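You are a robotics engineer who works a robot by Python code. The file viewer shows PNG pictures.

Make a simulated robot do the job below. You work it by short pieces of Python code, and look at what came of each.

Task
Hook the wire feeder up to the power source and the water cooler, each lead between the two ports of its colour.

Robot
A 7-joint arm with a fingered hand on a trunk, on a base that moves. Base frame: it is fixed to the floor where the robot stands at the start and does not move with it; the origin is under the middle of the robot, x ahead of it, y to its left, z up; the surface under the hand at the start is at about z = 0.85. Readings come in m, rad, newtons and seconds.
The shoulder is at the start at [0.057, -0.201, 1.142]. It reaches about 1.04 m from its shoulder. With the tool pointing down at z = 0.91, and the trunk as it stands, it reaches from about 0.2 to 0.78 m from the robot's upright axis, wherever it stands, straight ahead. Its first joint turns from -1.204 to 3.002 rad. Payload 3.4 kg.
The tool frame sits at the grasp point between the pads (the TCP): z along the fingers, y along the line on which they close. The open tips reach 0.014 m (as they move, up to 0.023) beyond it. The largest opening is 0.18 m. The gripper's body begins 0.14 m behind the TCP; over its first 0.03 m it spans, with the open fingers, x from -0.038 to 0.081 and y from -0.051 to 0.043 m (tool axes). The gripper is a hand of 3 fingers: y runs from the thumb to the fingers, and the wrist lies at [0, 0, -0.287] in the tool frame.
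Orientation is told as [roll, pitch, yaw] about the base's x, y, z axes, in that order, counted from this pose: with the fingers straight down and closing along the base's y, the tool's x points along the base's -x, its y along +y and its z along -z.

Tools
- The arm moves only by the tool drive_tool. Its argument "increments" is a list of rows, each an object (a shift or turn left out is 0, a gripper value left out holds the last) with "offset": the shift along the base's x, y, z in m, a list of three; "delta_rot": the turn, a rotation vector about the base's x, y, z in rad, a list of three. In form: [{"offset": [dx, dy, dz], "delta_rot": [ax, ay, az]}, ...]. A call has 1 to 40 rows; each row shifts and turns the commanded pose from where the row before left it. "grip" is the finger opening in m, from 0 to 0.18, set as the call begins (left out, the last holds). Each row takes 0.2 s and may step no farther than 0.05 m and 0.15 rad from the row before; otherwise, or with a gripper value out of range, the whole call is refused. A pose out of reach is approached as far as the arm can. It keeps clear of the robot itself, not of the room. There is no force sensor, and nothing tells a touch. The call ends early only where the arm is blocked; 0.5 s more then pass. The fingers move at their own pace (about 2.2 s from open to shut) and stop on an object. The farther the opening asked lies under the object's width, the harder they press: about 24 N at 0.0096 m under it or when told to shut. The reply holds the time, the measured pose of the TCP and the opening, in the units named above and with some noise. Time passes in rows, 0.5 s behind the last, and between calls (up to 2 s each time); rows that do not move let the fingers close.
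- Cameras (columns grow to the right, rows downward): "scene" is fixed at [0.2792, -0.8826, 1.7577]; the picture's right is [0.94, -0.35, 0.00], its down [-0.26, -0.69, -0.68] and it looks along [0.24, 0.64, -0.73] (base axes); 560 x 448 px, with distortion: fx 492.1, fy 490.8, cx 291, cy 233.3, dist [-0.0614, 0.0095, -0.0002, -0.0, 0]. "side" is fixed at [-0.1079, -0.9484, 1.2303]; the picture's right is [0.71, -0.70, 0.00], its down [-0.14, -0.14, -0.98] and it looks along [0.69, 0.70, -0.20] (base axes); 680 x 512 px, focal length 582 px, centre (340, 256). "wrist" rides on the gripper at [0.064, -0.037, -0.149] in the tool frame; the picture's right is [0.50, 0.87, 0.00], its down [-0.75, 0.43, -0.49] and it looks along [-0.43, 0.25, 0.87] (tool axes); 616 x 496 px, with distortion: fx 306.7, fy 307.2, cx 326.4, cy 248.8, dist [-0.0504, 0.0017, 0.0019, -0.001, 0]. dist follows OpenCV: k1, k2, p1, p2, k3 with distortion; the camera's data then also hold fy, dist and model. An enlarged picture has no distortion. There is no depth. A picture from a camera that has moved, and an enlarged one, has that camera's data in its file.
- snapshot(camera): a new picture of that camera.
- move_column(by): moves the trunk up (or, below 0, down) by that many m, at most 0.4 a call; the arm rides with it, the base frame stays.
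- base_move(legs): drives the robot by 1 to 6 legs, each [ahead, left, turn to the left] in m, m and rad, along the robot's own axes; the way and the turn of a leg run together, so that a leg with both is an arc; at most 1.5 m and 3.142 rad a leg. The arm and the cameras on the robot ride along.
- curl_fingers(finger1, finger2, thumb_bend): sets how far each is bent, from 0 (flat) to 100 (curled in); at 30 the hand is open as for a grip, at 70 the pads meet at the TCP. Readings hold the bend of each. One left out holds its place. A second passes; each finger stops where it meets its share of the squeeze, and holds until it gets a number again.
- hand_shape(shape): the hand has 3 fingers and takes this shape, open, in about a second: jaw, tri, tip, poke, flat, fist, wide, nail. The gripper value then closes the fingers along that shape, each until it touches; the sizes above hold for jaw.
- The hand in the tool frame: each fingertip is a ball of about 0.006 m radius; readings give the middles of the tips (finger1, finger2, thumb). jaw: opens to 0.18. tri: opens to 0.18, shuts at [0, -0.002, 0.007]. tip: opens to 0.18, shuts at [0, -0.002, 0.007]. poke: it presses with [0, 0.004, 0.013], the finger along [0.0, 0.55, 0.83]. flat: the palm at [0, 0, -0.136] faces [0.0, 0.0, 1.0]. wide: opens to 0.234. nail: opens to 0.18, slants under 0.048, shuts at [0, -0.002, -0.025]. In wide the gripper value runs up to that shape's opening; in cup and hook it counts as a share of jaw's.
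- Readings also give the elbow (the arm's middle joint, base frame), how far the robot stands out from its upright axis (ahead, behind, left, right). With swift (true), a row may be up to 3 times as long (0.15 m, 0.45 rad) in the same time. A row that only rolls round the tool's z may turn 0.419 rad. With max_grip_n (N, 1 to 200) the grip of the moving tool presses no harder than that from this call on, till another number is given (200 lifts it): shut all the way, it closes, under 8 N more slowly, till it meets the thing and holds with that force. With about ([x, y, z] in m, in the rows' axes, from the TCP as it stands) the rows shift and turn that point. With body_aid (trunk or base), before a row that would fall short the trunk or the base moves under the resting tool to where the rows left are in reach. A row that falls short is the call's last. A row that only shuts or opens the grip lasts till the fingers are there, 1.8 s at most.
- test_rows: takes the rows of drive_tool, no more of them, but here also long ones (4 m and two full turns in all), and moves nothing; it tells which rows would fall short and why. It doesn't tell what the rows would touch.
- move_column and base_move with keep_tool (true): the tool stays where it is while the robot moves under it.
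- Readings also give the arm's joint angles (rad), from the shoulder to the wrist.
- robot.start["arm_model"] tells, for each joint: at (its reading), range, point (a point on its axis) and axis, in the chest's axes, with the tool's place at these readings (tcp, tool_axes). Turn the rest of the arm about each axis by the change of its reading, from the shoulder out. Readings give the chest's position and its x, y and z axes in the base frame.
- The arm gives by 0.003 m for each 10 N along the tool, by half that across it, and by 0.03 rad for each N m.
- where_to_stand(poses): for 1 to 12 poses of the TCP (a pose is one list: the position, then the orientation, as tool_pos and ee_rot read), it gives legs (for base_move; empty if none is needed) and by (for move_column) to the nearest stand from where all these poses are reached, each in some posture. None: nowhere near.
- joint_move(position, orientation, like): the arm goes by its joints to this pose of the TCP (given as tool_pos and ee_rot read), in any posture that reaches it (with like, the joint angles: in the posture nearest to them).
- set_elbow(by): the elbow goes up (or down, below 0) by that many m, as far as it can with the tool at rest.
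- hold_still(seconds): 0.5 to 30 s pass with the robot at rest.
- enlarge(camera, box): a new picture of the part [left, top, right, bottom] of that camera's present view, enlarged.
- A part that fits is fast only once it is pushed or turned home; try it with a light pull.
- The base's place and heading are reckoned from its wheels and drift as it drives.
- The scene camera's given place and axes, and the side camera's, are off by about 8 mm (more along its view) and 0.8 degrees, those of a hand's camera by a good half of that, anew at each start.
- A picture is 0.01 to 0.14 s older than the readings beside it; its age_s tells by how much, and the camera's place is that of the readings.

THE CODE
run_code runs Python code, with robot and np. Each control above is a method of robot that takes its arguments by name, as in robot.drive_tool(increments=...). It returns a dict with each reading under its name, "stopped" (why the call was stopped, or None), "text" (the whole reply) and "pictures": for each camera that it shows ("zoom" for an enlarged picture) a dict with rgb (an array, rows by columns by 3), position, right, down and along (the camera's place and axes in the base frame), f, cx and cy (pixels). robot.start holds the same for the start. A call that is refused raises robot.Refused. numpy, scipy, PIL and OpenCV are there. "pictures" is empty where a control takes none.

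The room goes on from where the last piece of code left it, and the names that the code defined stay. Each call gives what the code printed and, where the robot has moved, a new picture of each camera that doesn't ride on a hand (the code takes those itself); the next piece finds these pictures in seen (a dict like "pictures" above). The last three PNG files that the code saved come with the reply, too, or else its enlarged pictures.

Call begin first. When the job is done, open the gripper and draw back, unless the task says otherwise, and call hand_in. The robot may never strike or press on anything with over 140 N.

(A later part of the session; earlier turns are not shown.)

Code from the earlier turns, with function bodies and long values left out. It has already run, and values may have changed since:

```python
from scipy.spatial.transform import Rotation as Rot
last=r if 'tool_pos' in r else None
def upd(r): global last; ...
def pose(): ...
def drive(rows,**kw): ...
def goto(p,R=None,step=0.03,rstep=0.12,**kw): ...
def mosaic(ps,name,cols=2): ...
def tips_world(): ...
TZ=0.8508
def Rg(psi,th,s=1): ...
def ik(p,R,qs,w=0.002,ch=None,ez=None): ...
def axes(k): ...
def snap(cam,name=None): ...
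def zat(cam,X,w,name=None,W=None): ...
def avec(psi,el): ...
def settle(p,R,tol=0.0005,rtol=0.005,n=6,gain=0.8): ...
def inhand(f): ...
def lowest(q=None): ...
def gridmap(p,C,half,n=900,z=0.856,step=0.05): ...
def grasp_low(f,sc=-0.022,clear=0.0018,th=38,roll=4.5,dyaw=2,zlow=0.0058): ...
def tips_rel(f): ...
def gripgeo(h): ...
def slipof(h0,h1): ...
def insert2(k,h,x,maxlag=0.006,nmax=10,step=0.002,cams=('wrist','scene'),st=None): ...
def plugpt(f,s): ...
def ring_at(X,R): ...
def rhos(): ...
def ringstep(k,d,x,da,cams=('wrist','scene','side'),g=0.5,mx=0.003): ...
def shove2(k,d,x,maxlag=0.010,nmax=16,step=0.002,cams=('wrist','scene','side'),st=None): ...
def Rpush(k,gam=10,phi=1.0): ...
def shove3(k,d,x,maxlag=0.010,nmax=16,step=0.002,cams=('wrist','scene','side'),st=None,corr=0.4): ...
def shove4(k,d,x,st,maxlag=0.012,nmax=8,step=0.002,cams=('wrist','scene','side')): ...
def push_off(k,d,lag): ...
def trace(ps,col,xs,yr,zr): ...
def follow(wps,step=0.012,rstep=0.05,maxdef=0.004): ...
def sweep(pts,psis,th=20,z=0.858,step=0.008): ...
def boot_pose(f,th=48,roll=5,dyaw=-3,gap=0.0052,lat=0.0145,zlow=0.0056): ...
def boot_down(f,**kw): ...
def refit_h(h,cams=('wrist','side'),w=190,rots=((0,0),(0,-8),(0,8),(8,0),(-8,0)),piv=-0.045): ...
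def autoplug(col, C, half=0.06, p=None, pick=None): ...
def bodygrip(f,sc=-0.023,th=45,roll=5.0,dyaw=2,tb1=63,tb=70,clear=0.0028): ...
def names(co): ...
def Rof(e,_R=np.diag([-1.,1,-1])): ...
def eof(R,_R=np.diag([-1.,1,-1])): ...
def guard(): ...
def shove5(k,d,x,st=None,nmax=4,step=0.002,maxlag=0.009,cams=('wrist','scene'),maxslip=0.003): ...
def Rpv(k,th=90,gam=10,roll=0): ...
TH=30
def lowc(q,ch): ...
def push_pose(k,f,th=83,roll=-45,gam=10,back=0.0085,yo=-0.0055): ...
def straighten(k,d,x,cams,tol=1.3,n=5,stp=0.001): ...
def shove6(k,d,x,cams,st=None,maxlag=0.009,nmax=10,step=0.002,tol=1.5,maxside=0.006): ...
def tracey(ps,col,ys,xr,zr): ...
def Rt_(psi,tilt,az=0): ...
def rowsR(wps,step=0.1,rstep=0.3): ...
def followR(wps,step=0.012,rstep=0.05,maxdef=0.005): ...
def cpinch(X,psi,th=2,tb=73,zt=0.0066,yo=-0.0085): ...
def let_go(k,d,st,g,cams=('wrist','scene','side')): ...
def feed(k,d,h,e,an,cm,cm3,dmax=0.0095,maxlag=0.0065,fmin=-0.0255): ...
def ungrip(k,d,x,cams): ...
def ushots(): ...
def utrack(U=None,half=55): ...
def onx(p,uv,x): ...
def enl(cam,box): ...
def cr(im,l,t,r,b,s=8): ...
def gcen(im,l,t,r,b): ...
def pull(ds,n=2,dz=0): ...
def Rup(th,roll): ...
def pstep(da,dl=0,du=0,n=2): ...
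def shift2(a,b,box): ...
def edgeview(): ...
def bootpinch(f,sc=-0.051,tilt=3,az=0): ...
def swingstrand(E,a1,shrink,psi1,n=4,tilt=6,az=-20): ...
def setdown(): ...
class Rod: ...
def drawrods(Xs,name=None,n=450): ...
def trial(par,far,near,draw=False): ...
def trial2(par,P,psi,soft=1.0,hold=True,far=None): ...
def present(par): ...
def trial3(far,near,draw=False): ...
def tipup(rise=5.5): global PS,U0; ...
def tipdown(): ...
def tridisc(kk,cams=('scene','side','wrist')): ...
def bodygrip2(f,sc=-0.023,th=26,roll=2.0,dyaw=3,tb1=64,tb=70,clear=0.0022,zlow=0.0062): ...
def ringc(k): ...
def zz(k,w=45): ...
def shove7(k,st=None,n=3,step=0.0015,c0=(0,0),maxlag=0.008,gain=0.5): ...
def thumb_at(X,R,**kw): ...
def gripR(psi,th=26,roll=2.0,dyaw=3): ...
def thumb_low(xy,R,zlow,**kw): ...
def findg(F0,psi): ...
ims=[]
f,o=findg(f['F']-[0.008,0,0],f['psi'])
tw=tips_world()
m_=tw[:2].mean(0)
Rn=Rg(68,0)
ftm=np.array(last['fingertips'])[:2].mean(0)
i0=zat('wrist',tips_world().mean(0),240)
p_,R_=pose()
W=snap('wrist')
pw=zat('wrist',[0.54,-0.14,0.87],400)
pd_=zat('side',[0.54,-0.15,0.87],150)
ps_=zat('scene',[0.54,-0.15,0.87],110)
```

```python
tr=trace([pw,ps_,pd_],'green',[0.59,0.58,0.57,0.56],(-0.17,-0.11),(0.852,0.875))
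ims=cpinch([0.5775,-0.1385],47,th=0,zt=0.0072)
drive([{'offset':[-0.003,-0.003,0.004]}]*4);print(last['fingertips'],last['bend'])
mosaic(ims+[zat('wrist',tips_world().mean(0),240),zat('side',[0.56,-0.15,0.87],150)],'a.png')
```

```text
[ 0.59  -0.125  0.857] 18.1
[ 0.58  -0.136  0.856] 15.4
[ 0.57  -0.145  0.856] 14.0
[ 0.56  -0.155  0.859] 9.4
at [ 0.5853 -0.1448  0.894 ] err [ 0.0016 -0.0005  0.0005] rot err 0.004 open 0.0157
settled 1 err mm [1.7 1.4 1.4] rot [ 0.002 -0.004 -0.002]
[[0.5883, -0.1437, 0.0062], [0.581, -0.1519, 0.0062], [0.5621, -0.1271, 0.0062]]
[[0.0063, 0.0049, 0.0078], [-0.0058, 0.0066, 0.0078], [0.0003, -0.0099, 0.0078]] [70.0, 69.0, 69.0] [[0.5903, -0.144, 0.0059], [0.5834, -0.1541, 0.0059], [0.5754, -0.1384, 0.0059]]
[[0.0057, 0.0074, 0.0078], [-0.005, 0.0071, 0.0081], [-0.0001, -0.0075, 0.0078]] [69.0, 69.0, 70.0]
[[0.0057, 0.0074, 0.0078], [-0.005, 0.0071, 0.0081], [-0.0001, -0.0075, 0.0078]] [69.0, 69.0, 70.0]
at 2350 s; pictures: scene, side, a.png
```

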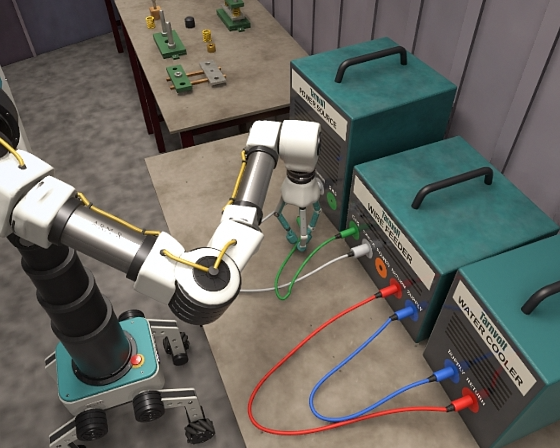

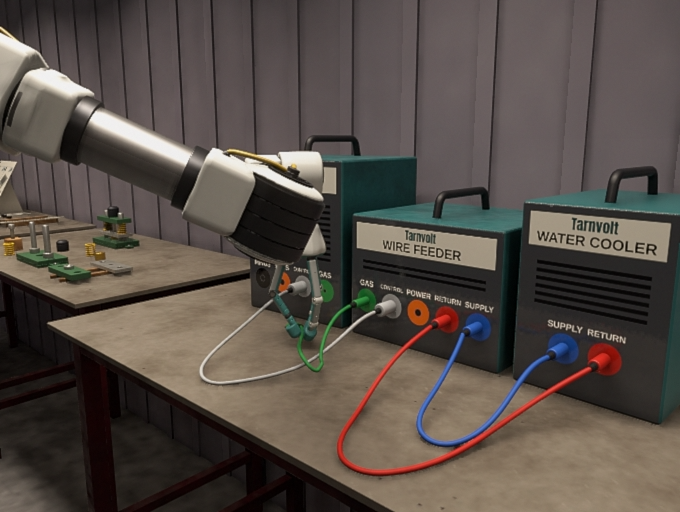

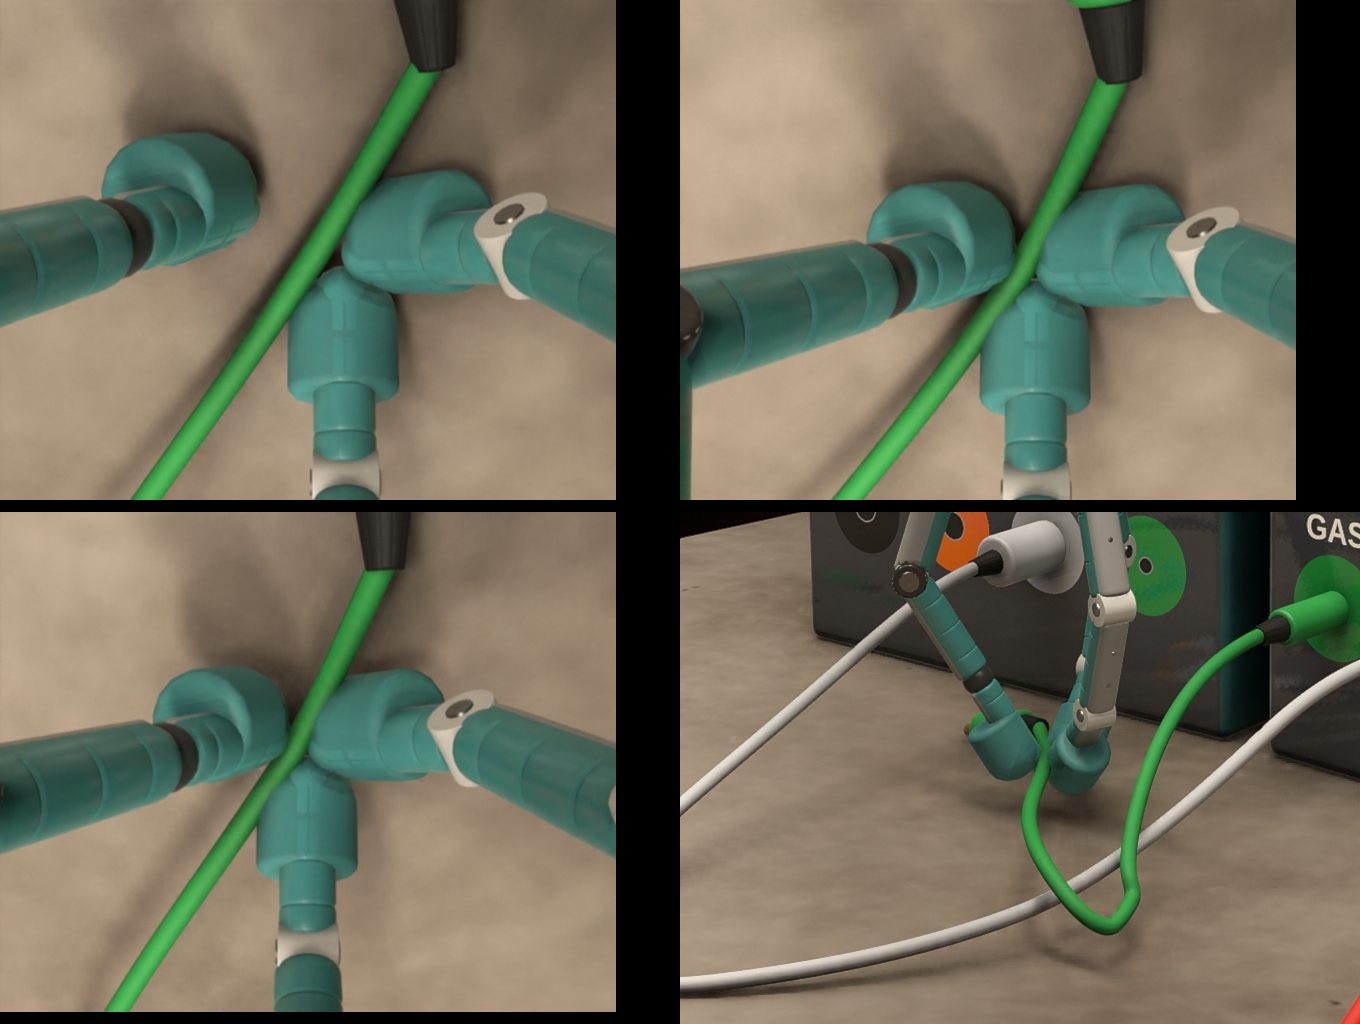

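```python
goto([0.50,-0.178,0.893],Rg(72,0),step=0.008,rstep=0.05);print(last['fingertips'],last['bend'])
i0=zat('side',[0.50,-0.15,0.89],170)
goto([0.475,-0.165,0.972],Rg(85,0),step=0.009,rstep=0.05);print(last['fingertips'],last['bend'])
mosaic([i0,zat('side',[0.48,-0.14,0.91],200),snap('wrist')],'a.png')
```

```text
at [ 0.5001 -0.1775  0.893 ] err [0.0001 0.0005 0.    ] rot err 0.009 open 0.0014
[[0.0057, 0.0074, 0.0078], [-0.005, 0.0071, 0.0081], [-0.0001, -0.0075, 0.0078]] [69.0, 69.0, 70.0]
at [ 0.4735 -0.1638  0.9717] err [-0.0015  0.0012 -0.0003] rot err 0.003 open 0.0015
[[0.0057, 0.0074, 0.0078], [-0.005, 0.0071, 0.0081], [-0.0001, -0.0075, 0.0078]] [69.0, 69.0, 70.0]
at 2355 s; pictures: scene, side, a.png
```

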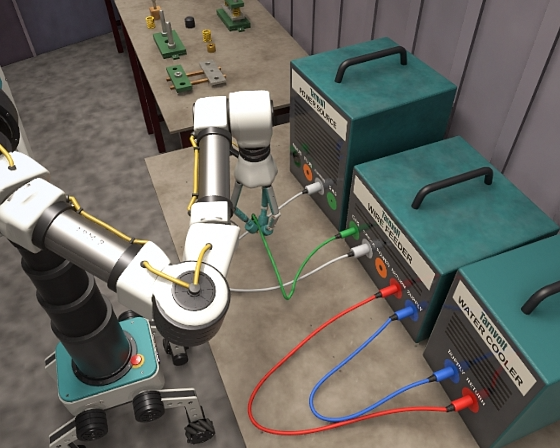

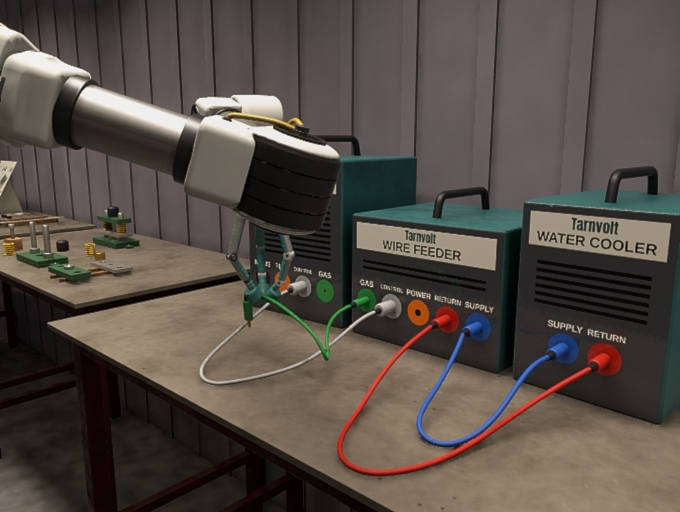

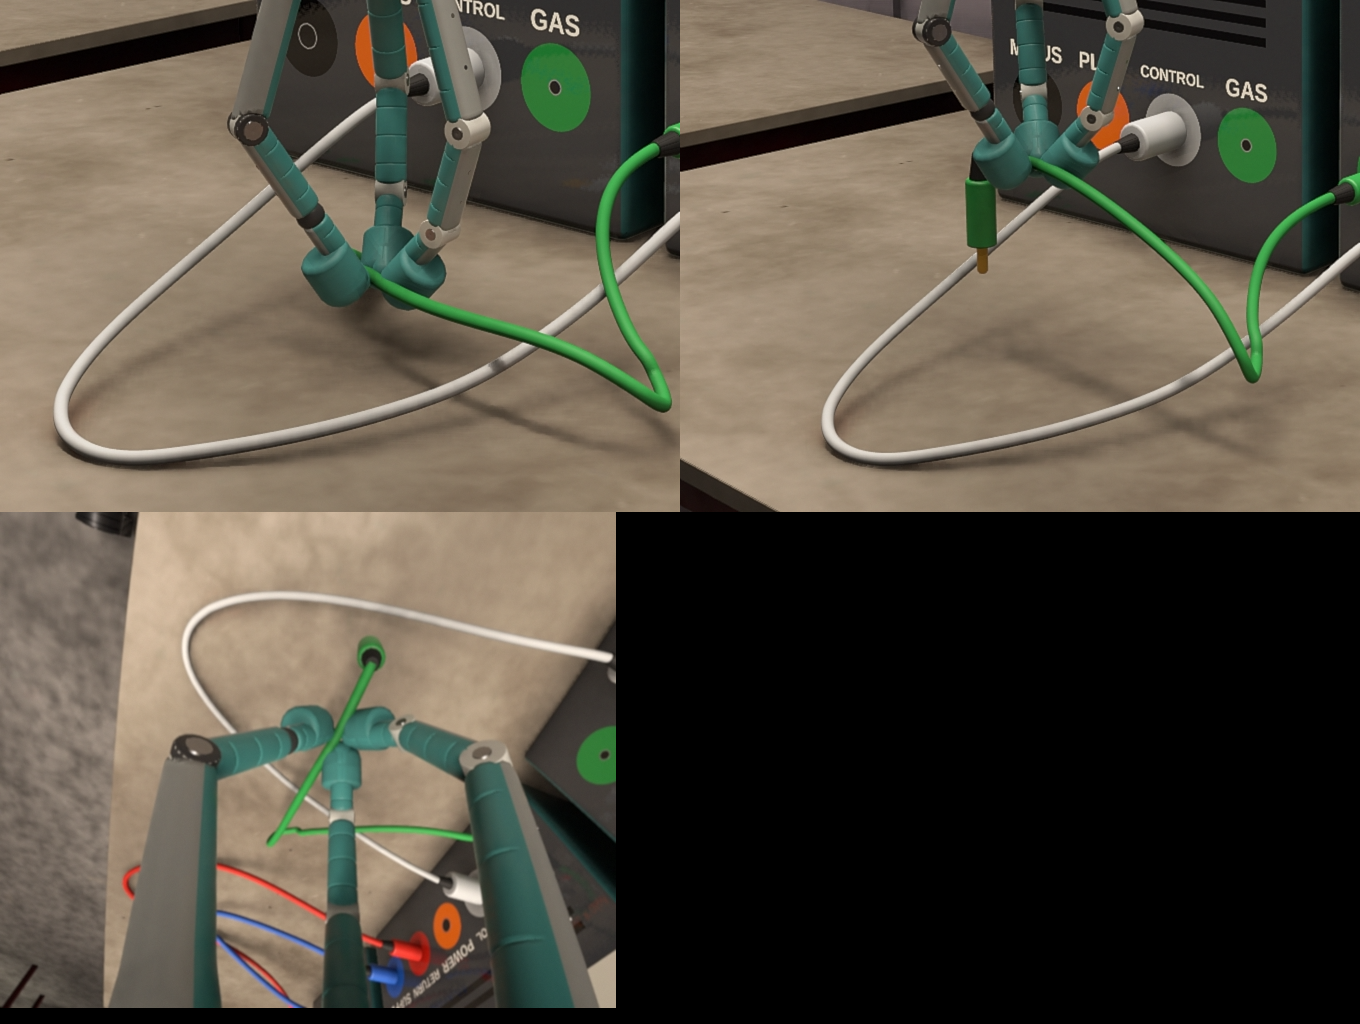

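```python
goto([0.432,-0.005,0.965],Rg(97,0),step=0.011,rstep=0.05);print(last['fingertips'],last['bend'],last['joint angles'])
upd(robot.hold_still(seconds=1.0))
i0=zat('side',[0.44,-0.03,0.90],200)
goto([0.432,-0.005,0.93],step=0.008)
mosaic([i0,zat('side',[0.43,0.02,0.89],130),snap('wrist'),zz('F_green')],'a.png')
```

```text
at [ 0.4326 -0.0035  0.964 ] err [ 0.0006  0.0015 -0.001 ] rot err 0.008 open 0.0014
[[0.0057, 0.0074, 0.0078], [-0.005, 0.0071, 0.0081], [-0.0001, -0.0075, 0.0078]] [69.0, 69.0, 70.0] [1.237, 0.496, -1.395, 2.19, 1.325, -1.758, 1.52]
at [ 0.4301 -0.006   0.9313] err [-0.0019 -0.001   0.0013] rot err 0.002 open 0.0014
at 2364 s; pictures: scene, side, a.png
```

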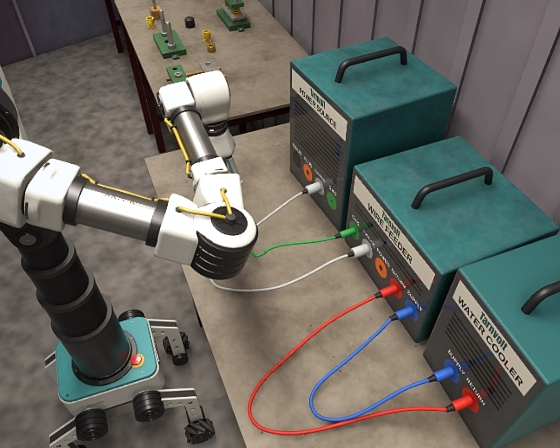

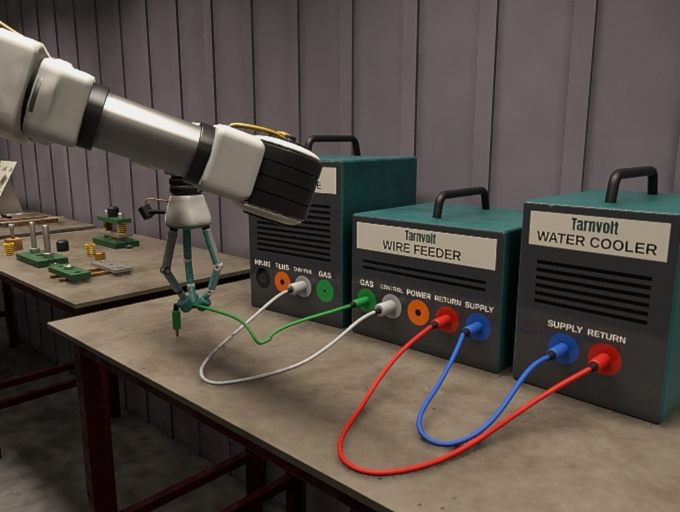

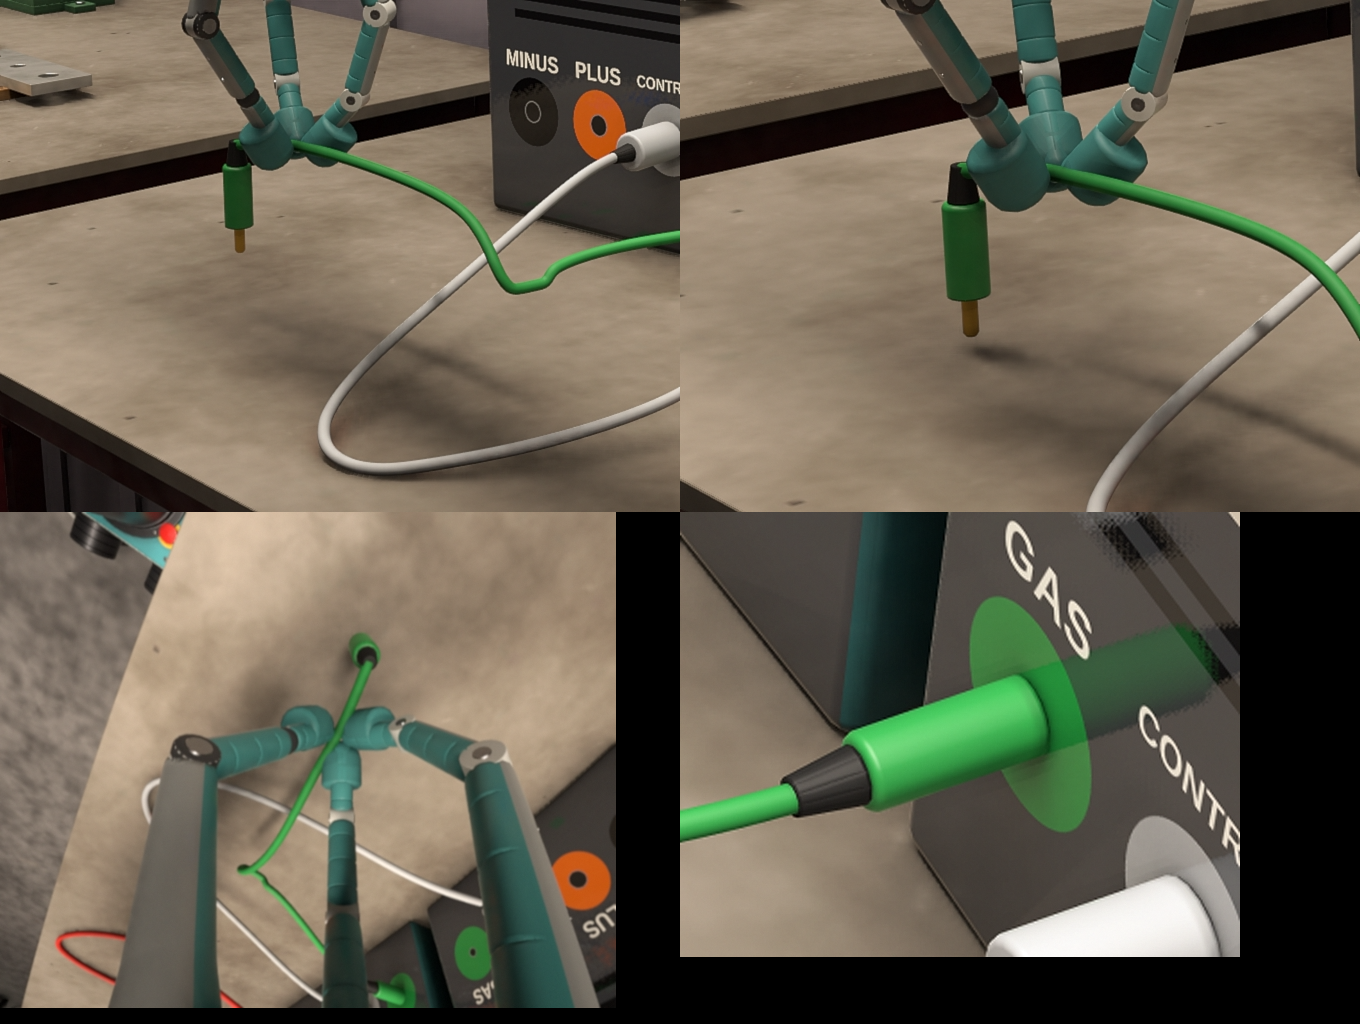

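```python
drive([{'offset':[0,0,-0.004]}]*2)
bk=-avec(np.radians(95),0);rows=[];prev=np.array([0,0.064])
for ang in (84,76,66,55,44,33,22,14):
    c_=0.064*np.array([np.cos(np.radians(ang)),np.sin(np.radians(ang))]);dd_=c_-prev;prev=c_
    rows.append({'offset':(dd_[0]*bk+[0,0,dd_[1]]).tolist()})
drive(rows[:3]);i0=zat('side',[0.43,0.0,0.89],130)
drive(rows[3:]);print((tips_world()-[0,0,TZ]).round(4).tolist())
mosaic([i0,zat('side',[0.43,-0.03,0.87],150),gridmap(snap('wrist'),[0.43,-0.03],0.1,n=500,z=0.859)],'a.png')
```

```text
[[0.444, -0.0624, 0.0174], [0.4451, -0.073, 0.0171], [0.43, -0.07, 0.0174]]
at 2368 s; pictures: scene, side, a.png
```

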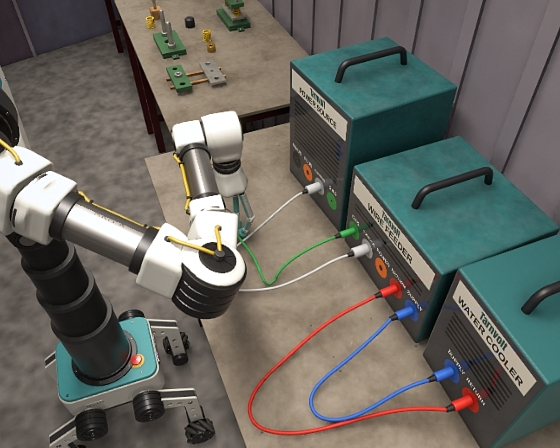

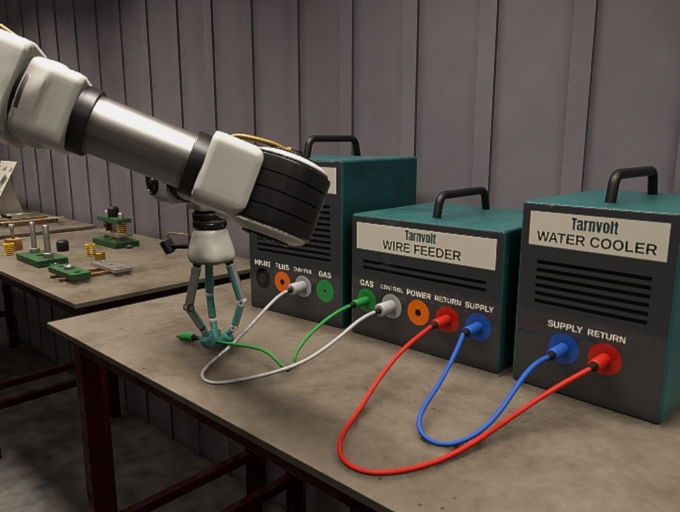

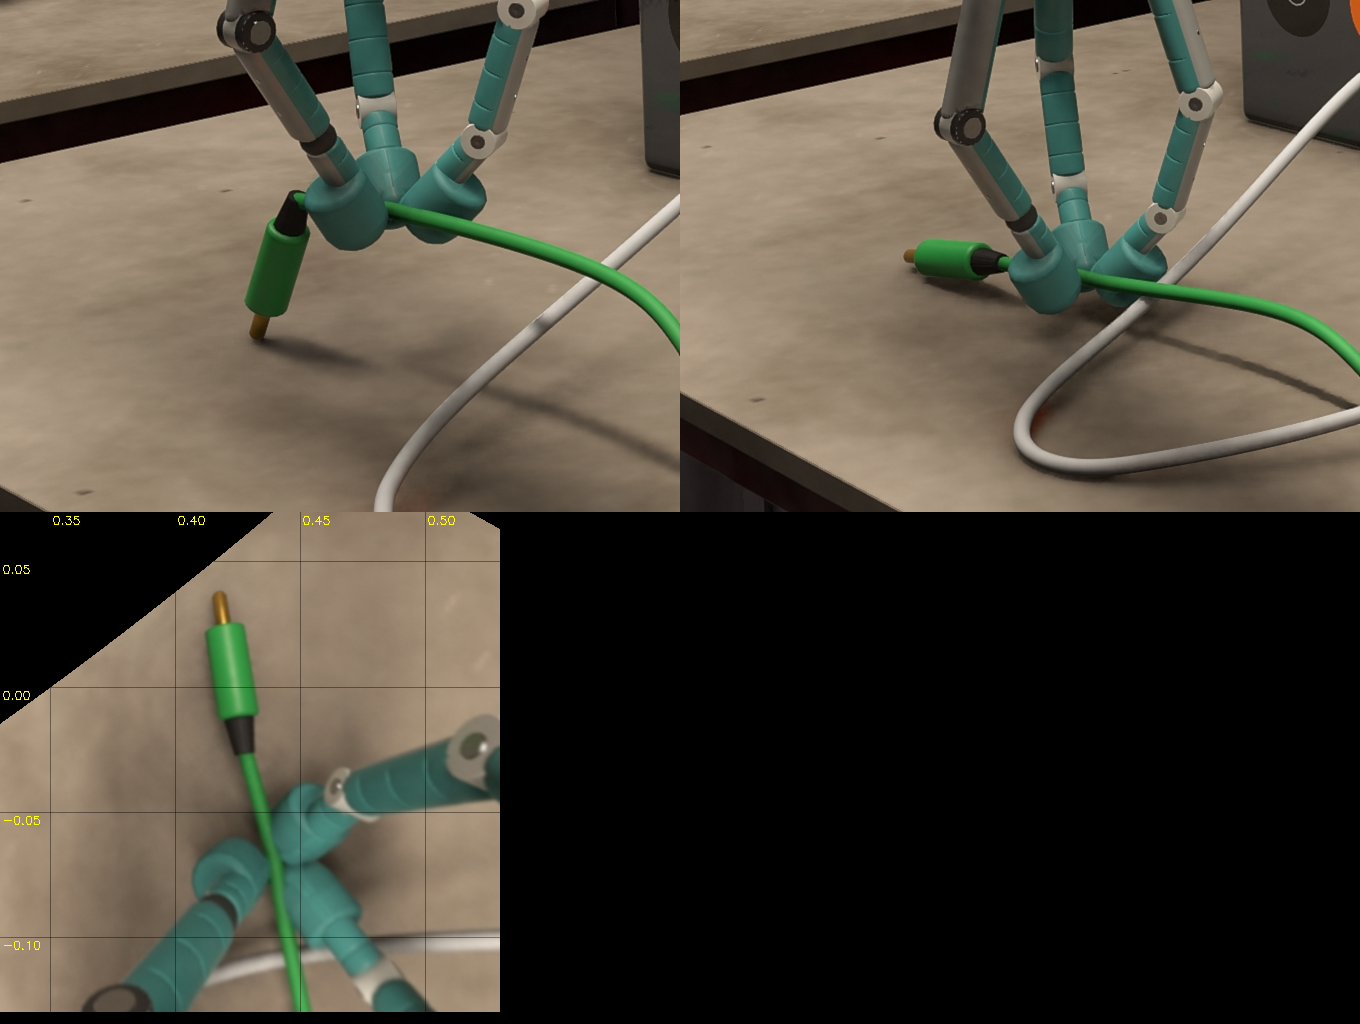

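```python
drive([{'offset':[-0.0005,0.004,-0.0015]}]*3)
ims=[]
for tb in (67,58):
    upd(robot.curl_fingers(thumb_bend=tb));ims.append(gridmap(snap('wrist'),[0.43,-0.02],0.09,n=450,z=0.859))
drive([{'offset':[0.003,0.0,0]}]*3);upd(robot.hold_still(seconds=1.0));ims.append(gridmap(snap('wrist'),[0.43,-0.02],0.09,n=450,z=0.859))
mosaic(ims+[zat('side',[0.43,-0.03,0.87],150)],'a.png')
```

```text
at 2372 s; pictures: scene, side, a.png
```

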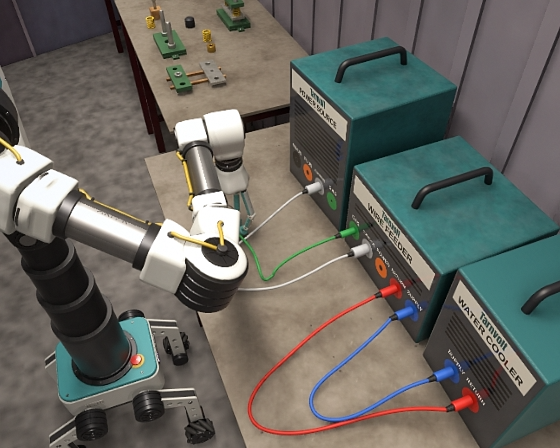

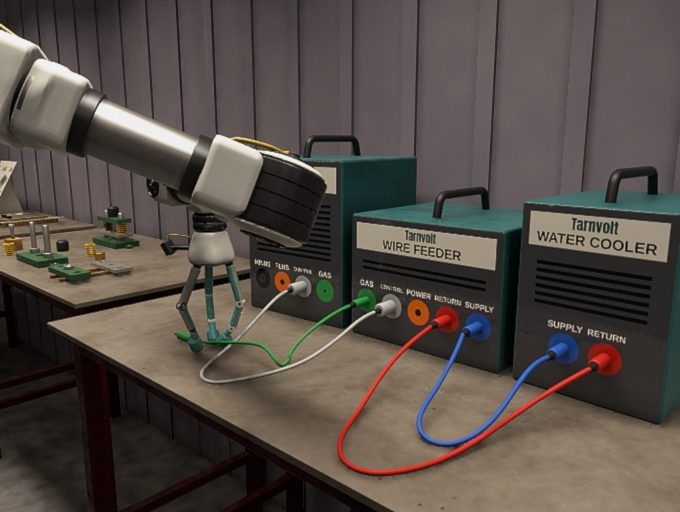

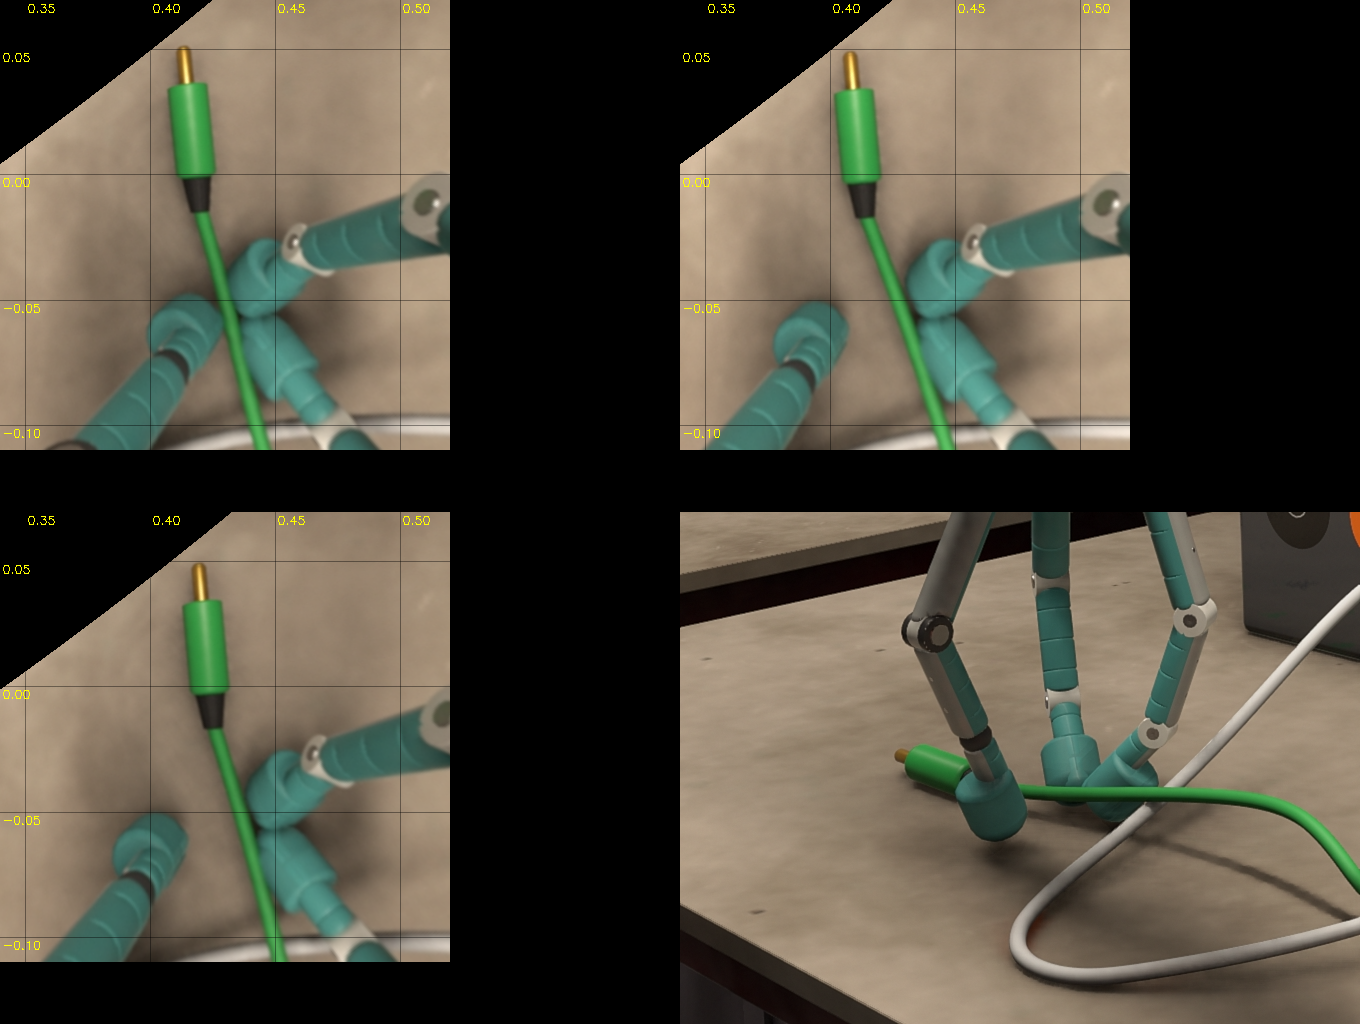

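```python
ims=[]
for i in range(3):
    drive([{'offset':[0.0035,0.0008,0],'delta_rot':[0,0,-0.02]}]*4);upd(robot.hold_still(seconds=0.7));ims.append(gridmap(snap('wrist'),[0.46,-0.02],0.09,n=450,z=0.859))
mosaic(ims+[zat('side',[0.46,-0.03,0.87],150)],'a.png')
```

```text
at 2378 s; pictures: scene, side, a.png
```

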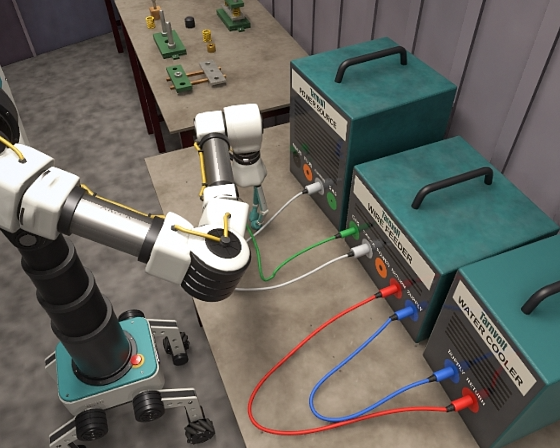

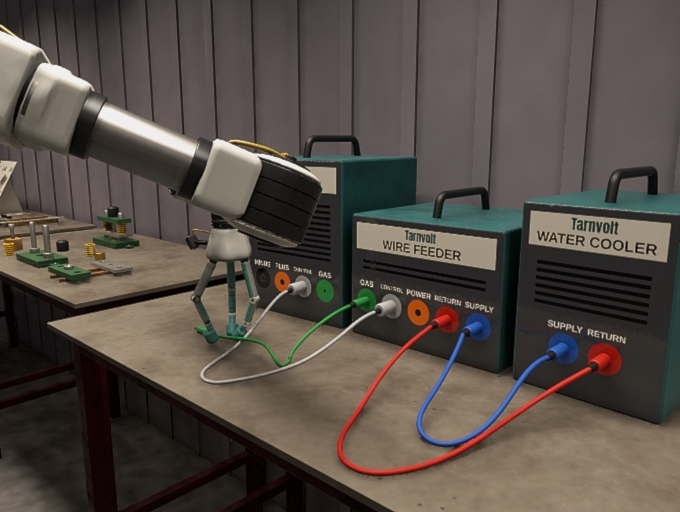

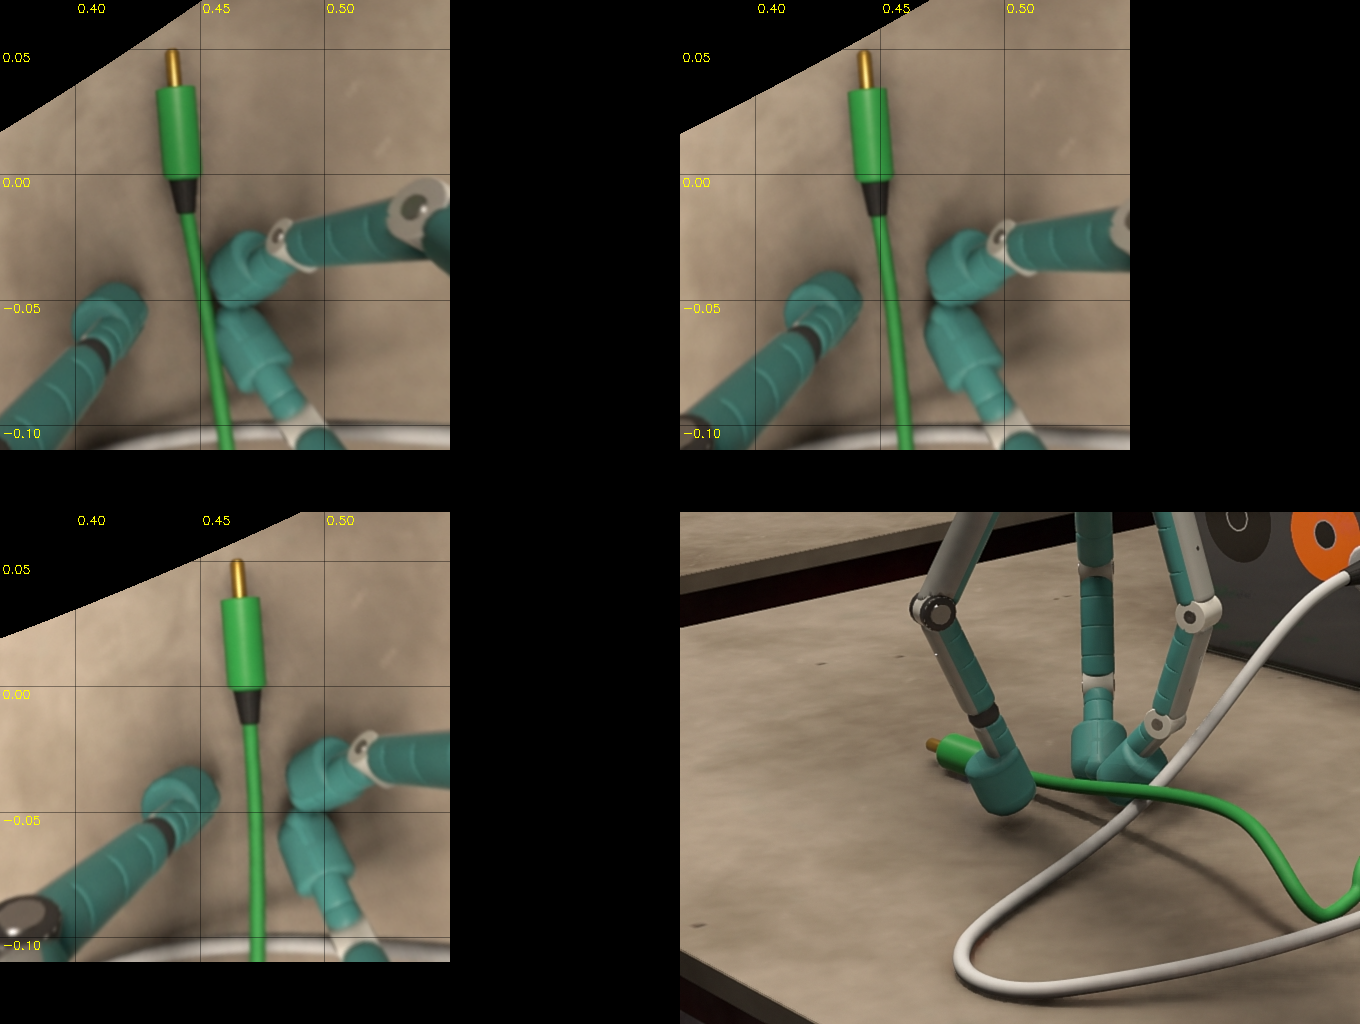

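```python
f,o=findg([0.466,0.035],94)
pg,Rq=grasp_low(f,sc=-0.023,th=26,roll=2.0,clear=0.005,zlow=0.0095,dyaw=3)
q_,e_,_=ik(pg,Rq,np.array(last['joint angles']));print(q_.round(2),e_,lowest(q_))
goto(pg,Rq,step=0.008,rstep=0.06)
f,o=findg(f['F'],f['psi']);print((tips_world()[:,2]-TZ).round(4),last['joint angles'],lowest())
mosaic([o,snap('wrist'),zat('side',[0.46,-0.02,0.87],150)],'a.png')
```

```text
F [0.466  0.0352 0.8584] psi 94.5 [220] tips [[-78.7, -18.3, 5.7], [-90.2, -16.6, 4.5], [-76.6, 21.0, 5.9]]
[ 0.97  0.68 -1.31  2.    1.27 -1.21  1.07] 1.6016231058706053e-05 {'elbow': 0.188, 'wrist': 0.207, 'fore': 0.234}
at [0.4841 0.01   0.8693] err [-0.0004  0.0005 -0.0007] rot err 0.003 open 0.0243
F [0.4654 0.0342 0.8584] psi 94.5 [207] tips [[-16.6, -18.8, 7.3], [-26.5, -20.2, 1.2], [-24.0, 19.6, 3.7]]
[0.0149 0.0088 0.0113] [0.984, 0.688, -1.332, 2.019, 1.258, -1.208, 1.094] {'elbow': 0.19, 'wrist': 0.209, 'fore': 0.234}
at 2381 s; pictures: scene, side, a.png
```

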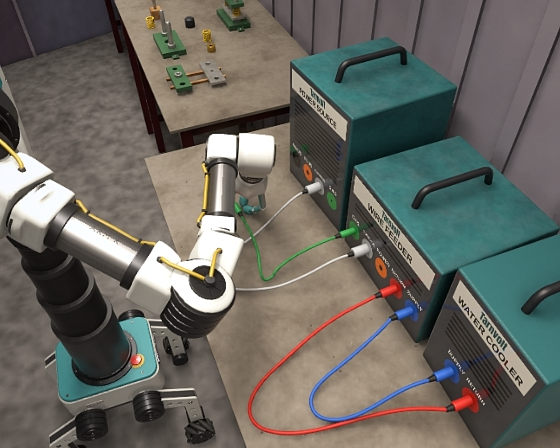

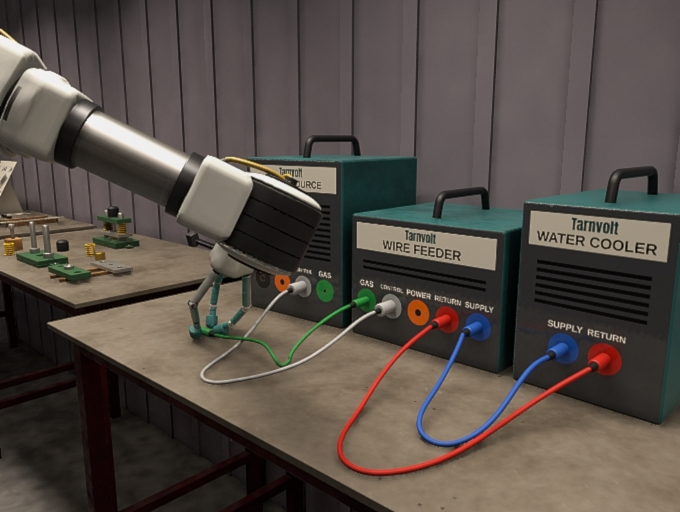

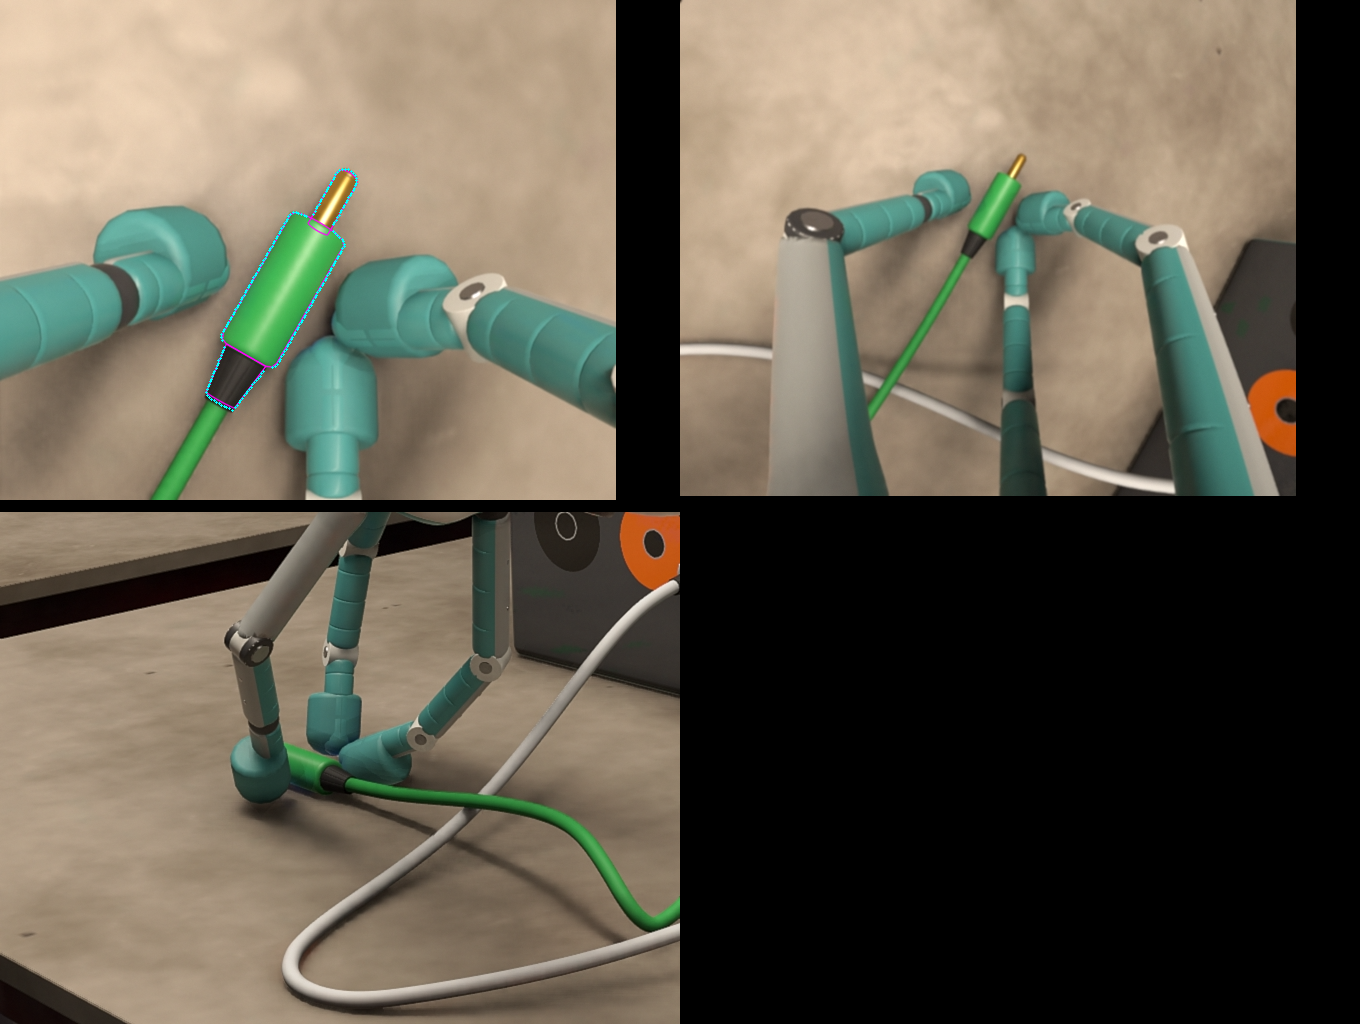

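```python
pg,Rq=grasp_low(f,sc=-0.0235,th=26,roll=2.0,clear=0.002,zlow=0.0062,dyaw=3)
goto(pg,Rq,step=0.003);settle(pg,Rq,tol=0.0008,n=2,gain=0.6);print(tips_rel(f),(tips_world()[:,2]-TZ).round(4),last['fingertips'])
upd(robot.curl_fingers(thumb_bend=62));print(tips_rel(f),last['fingertips'],last['bend'])
upd(robot.curl_fingers(finger1=70,finger2=70))
upd(robot.curl_fingers(thumb_bend=70));print(last['fingertips'],last['bend'],(tips_world()[:,2]-TZ).round(4))
h=inhand(f);ft=np.array(last['fingertips']);h['F'][1]=(ft[:2,1].mean()+ft[2,1])/2+0.001
drive([{'offset':[0,0,0.002]}]*2+[{'offset':[0,0,0.003]}]*4);print(last['fingertips'],last['bend'])
h,f2,o=refit_h(h,cams=('wrist','side'))
mosaic(o,'a.png')
```

```text
at [0.4795 0.0093 0.867 ] err [-0.0014  0.0015  0.0003] rot err 0.003 open 0.0243
settled 1 err mm [0.3 0.6 0. ] rot [ 0.001  0.002 -0.   ]
[[-19.1, -15.1, 4.7], [-30.9, -15.8, -0.7], [-26.4, 23.3, 1.0]] [0.0123 0.0069 0.0086] [[0.0064, 0.0024, 0.0072], [-0.0065, 0.0023, 0.0069], [0.0007, -0.0365, 0.0069]]
[[-19.0, -15.0, 4.7], [-30.7, -15.7, -0.7], [-26.6, 12.0, 0.8]] [[0.0064, 0.0024, 0.0072], [-0.0065, 0.0023, 0.0069], [-0.0004, -0.0251, 0.0071]] [70.0, 70.0, 62.0]
[[0.0054, 0.0092, 0.0079], [-0.0068, 0.0088, 0.0067], [-0.0005, -0.0151, 0.0088]] [68.0, 69.0, 68.0] [0.0118 0.0075 0.0075]
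[[0.0061, 0.0056, 0.0069], [-0.005, 0.0051, 0.0071], [0.0003, -0.0174, 0.0103]] [69.0, 69.0, 67.0]
plug F [0.4747 0.0341 0.8747] psi 92.7 el 1.2 n [136, 69] med 0.08 tilt 24.8 skew 4.9
  tips in plug frame [[-17.7, -11.3, 2.9], [-27.7, -11.8, -1.9], [-23.5, 11.1, -3.4]] angles [ 14.  -9. -17.] dist [11.6 11.9 11.6]
at 2388 s; pictures: scene, side, a.png
```

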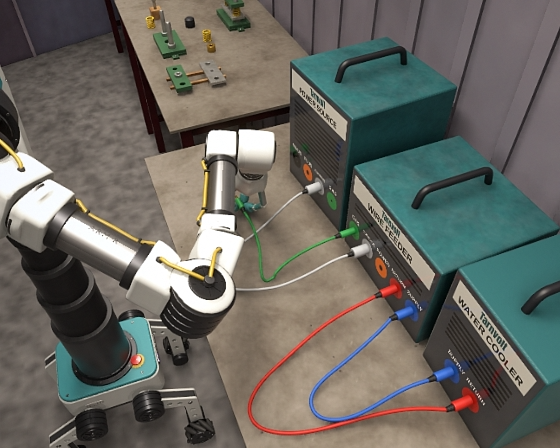

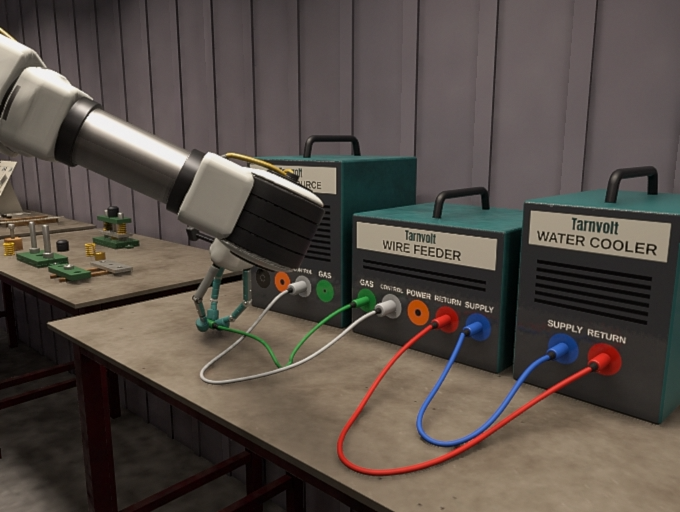

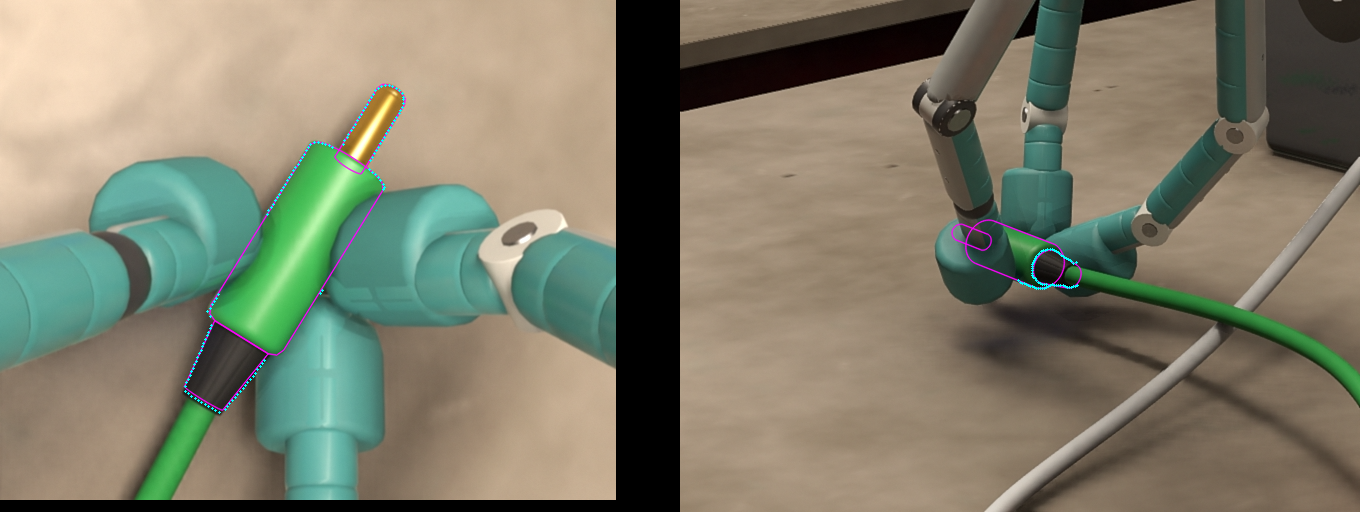

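```python
k='P_green';A,l,u=axes(k)
def hold_at(h,F,psi,el=0):
    a_=avec(np.radians(psi),np.radians(el));Rn=Rg(psi,TH);ah=Rn@h['a'];ax=np.cross(ah,a_);s_=np.linalg.norm(ax)
    R_=Rot.from_rotvec(ax/max(s_,1e-9)*np.arctan2(s_,ah@a_)).as_matrix()@Rn
    return np.array(F)-R_@h['F'],R_
goto(*hold_at(h,[0.495,0.005,0.955],85),step=0.012,rstep=0.06)
goto(*hold_at(h,[0.575,-0.07,0.975],42),step=0.012,rstep=0.07);print(last['fingertips'])
goto(*hold_at(h,[0.61,-0.125,0.975],12),step=0.01,rstep=0.07);print(last['fingertips'],last['joint angles'])
h,f2,o=refit_h(h,cams=('wrist','side','scene'))
pw=zat('wrist',[0.58,-0.07,0.91],300);pd_=zat('side',[0.58,-0.08,0.92],170)
tr=trace([pw,pd_],'white',[0.50,0.53,0.56,0.58,0.60],(-0.13,-0.03),(0.86,0.935))
mosaic(o[:1]+[snap('wrist'),pd_],'a.png')
```

```text
at [ 0.4978 -0.0209  0.9627] err [-0.0014  0.0011  0.0015] rot err 0.005 open 0.0088
at [ 0.5588 -0.092   0.9821] err [-0.0008  0.0006  0.0009] rot err 0.007 open 0.0087
[[0.0061, 0.0056, 0.0069], [-0.005, 0.0051, 0.0071], [0.0003, -0.0174, 0.0103]]
at [ 0.5864 -0.1375  0.9825] err [ 0.001  -0.0006  0.0013] rot err 0.008 open 0.0087
[[0.0061, 0.0056, 0.0069], [-0.005, 0.0051, 0.0071], [0.0003, -0.0174, 0.0103]] [1.035, 0.841, -1.196, 2.176, 0.897, -1.475, 2.513]
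plug F [ 0.6099 -0.1261  0.9772] psi 12.9 el 2.3 n [138, 39, 43] med 0.07 tilt 22.5 skew 3.6
  tips in plug frame [[-16.6, -10.9, 2.2], [-26.8, -11.0, -2.2], [-22.1, 11.8, -3.0]] angles [ 11. -11. -14.] dist [11.2 11.3 12.2]
[ 0.5   -0.08   0.935] 27.8
[ 0.53  -0.106  0.93 ] 2.9
[ 0.56  -0.072  0.92 ] 11.6
[ 0.58  -0.065  0.924] 11.2
[ 0.6   -0.059  0.927] 5.0
at 2396 s; pictures: scene, side, a.png
```

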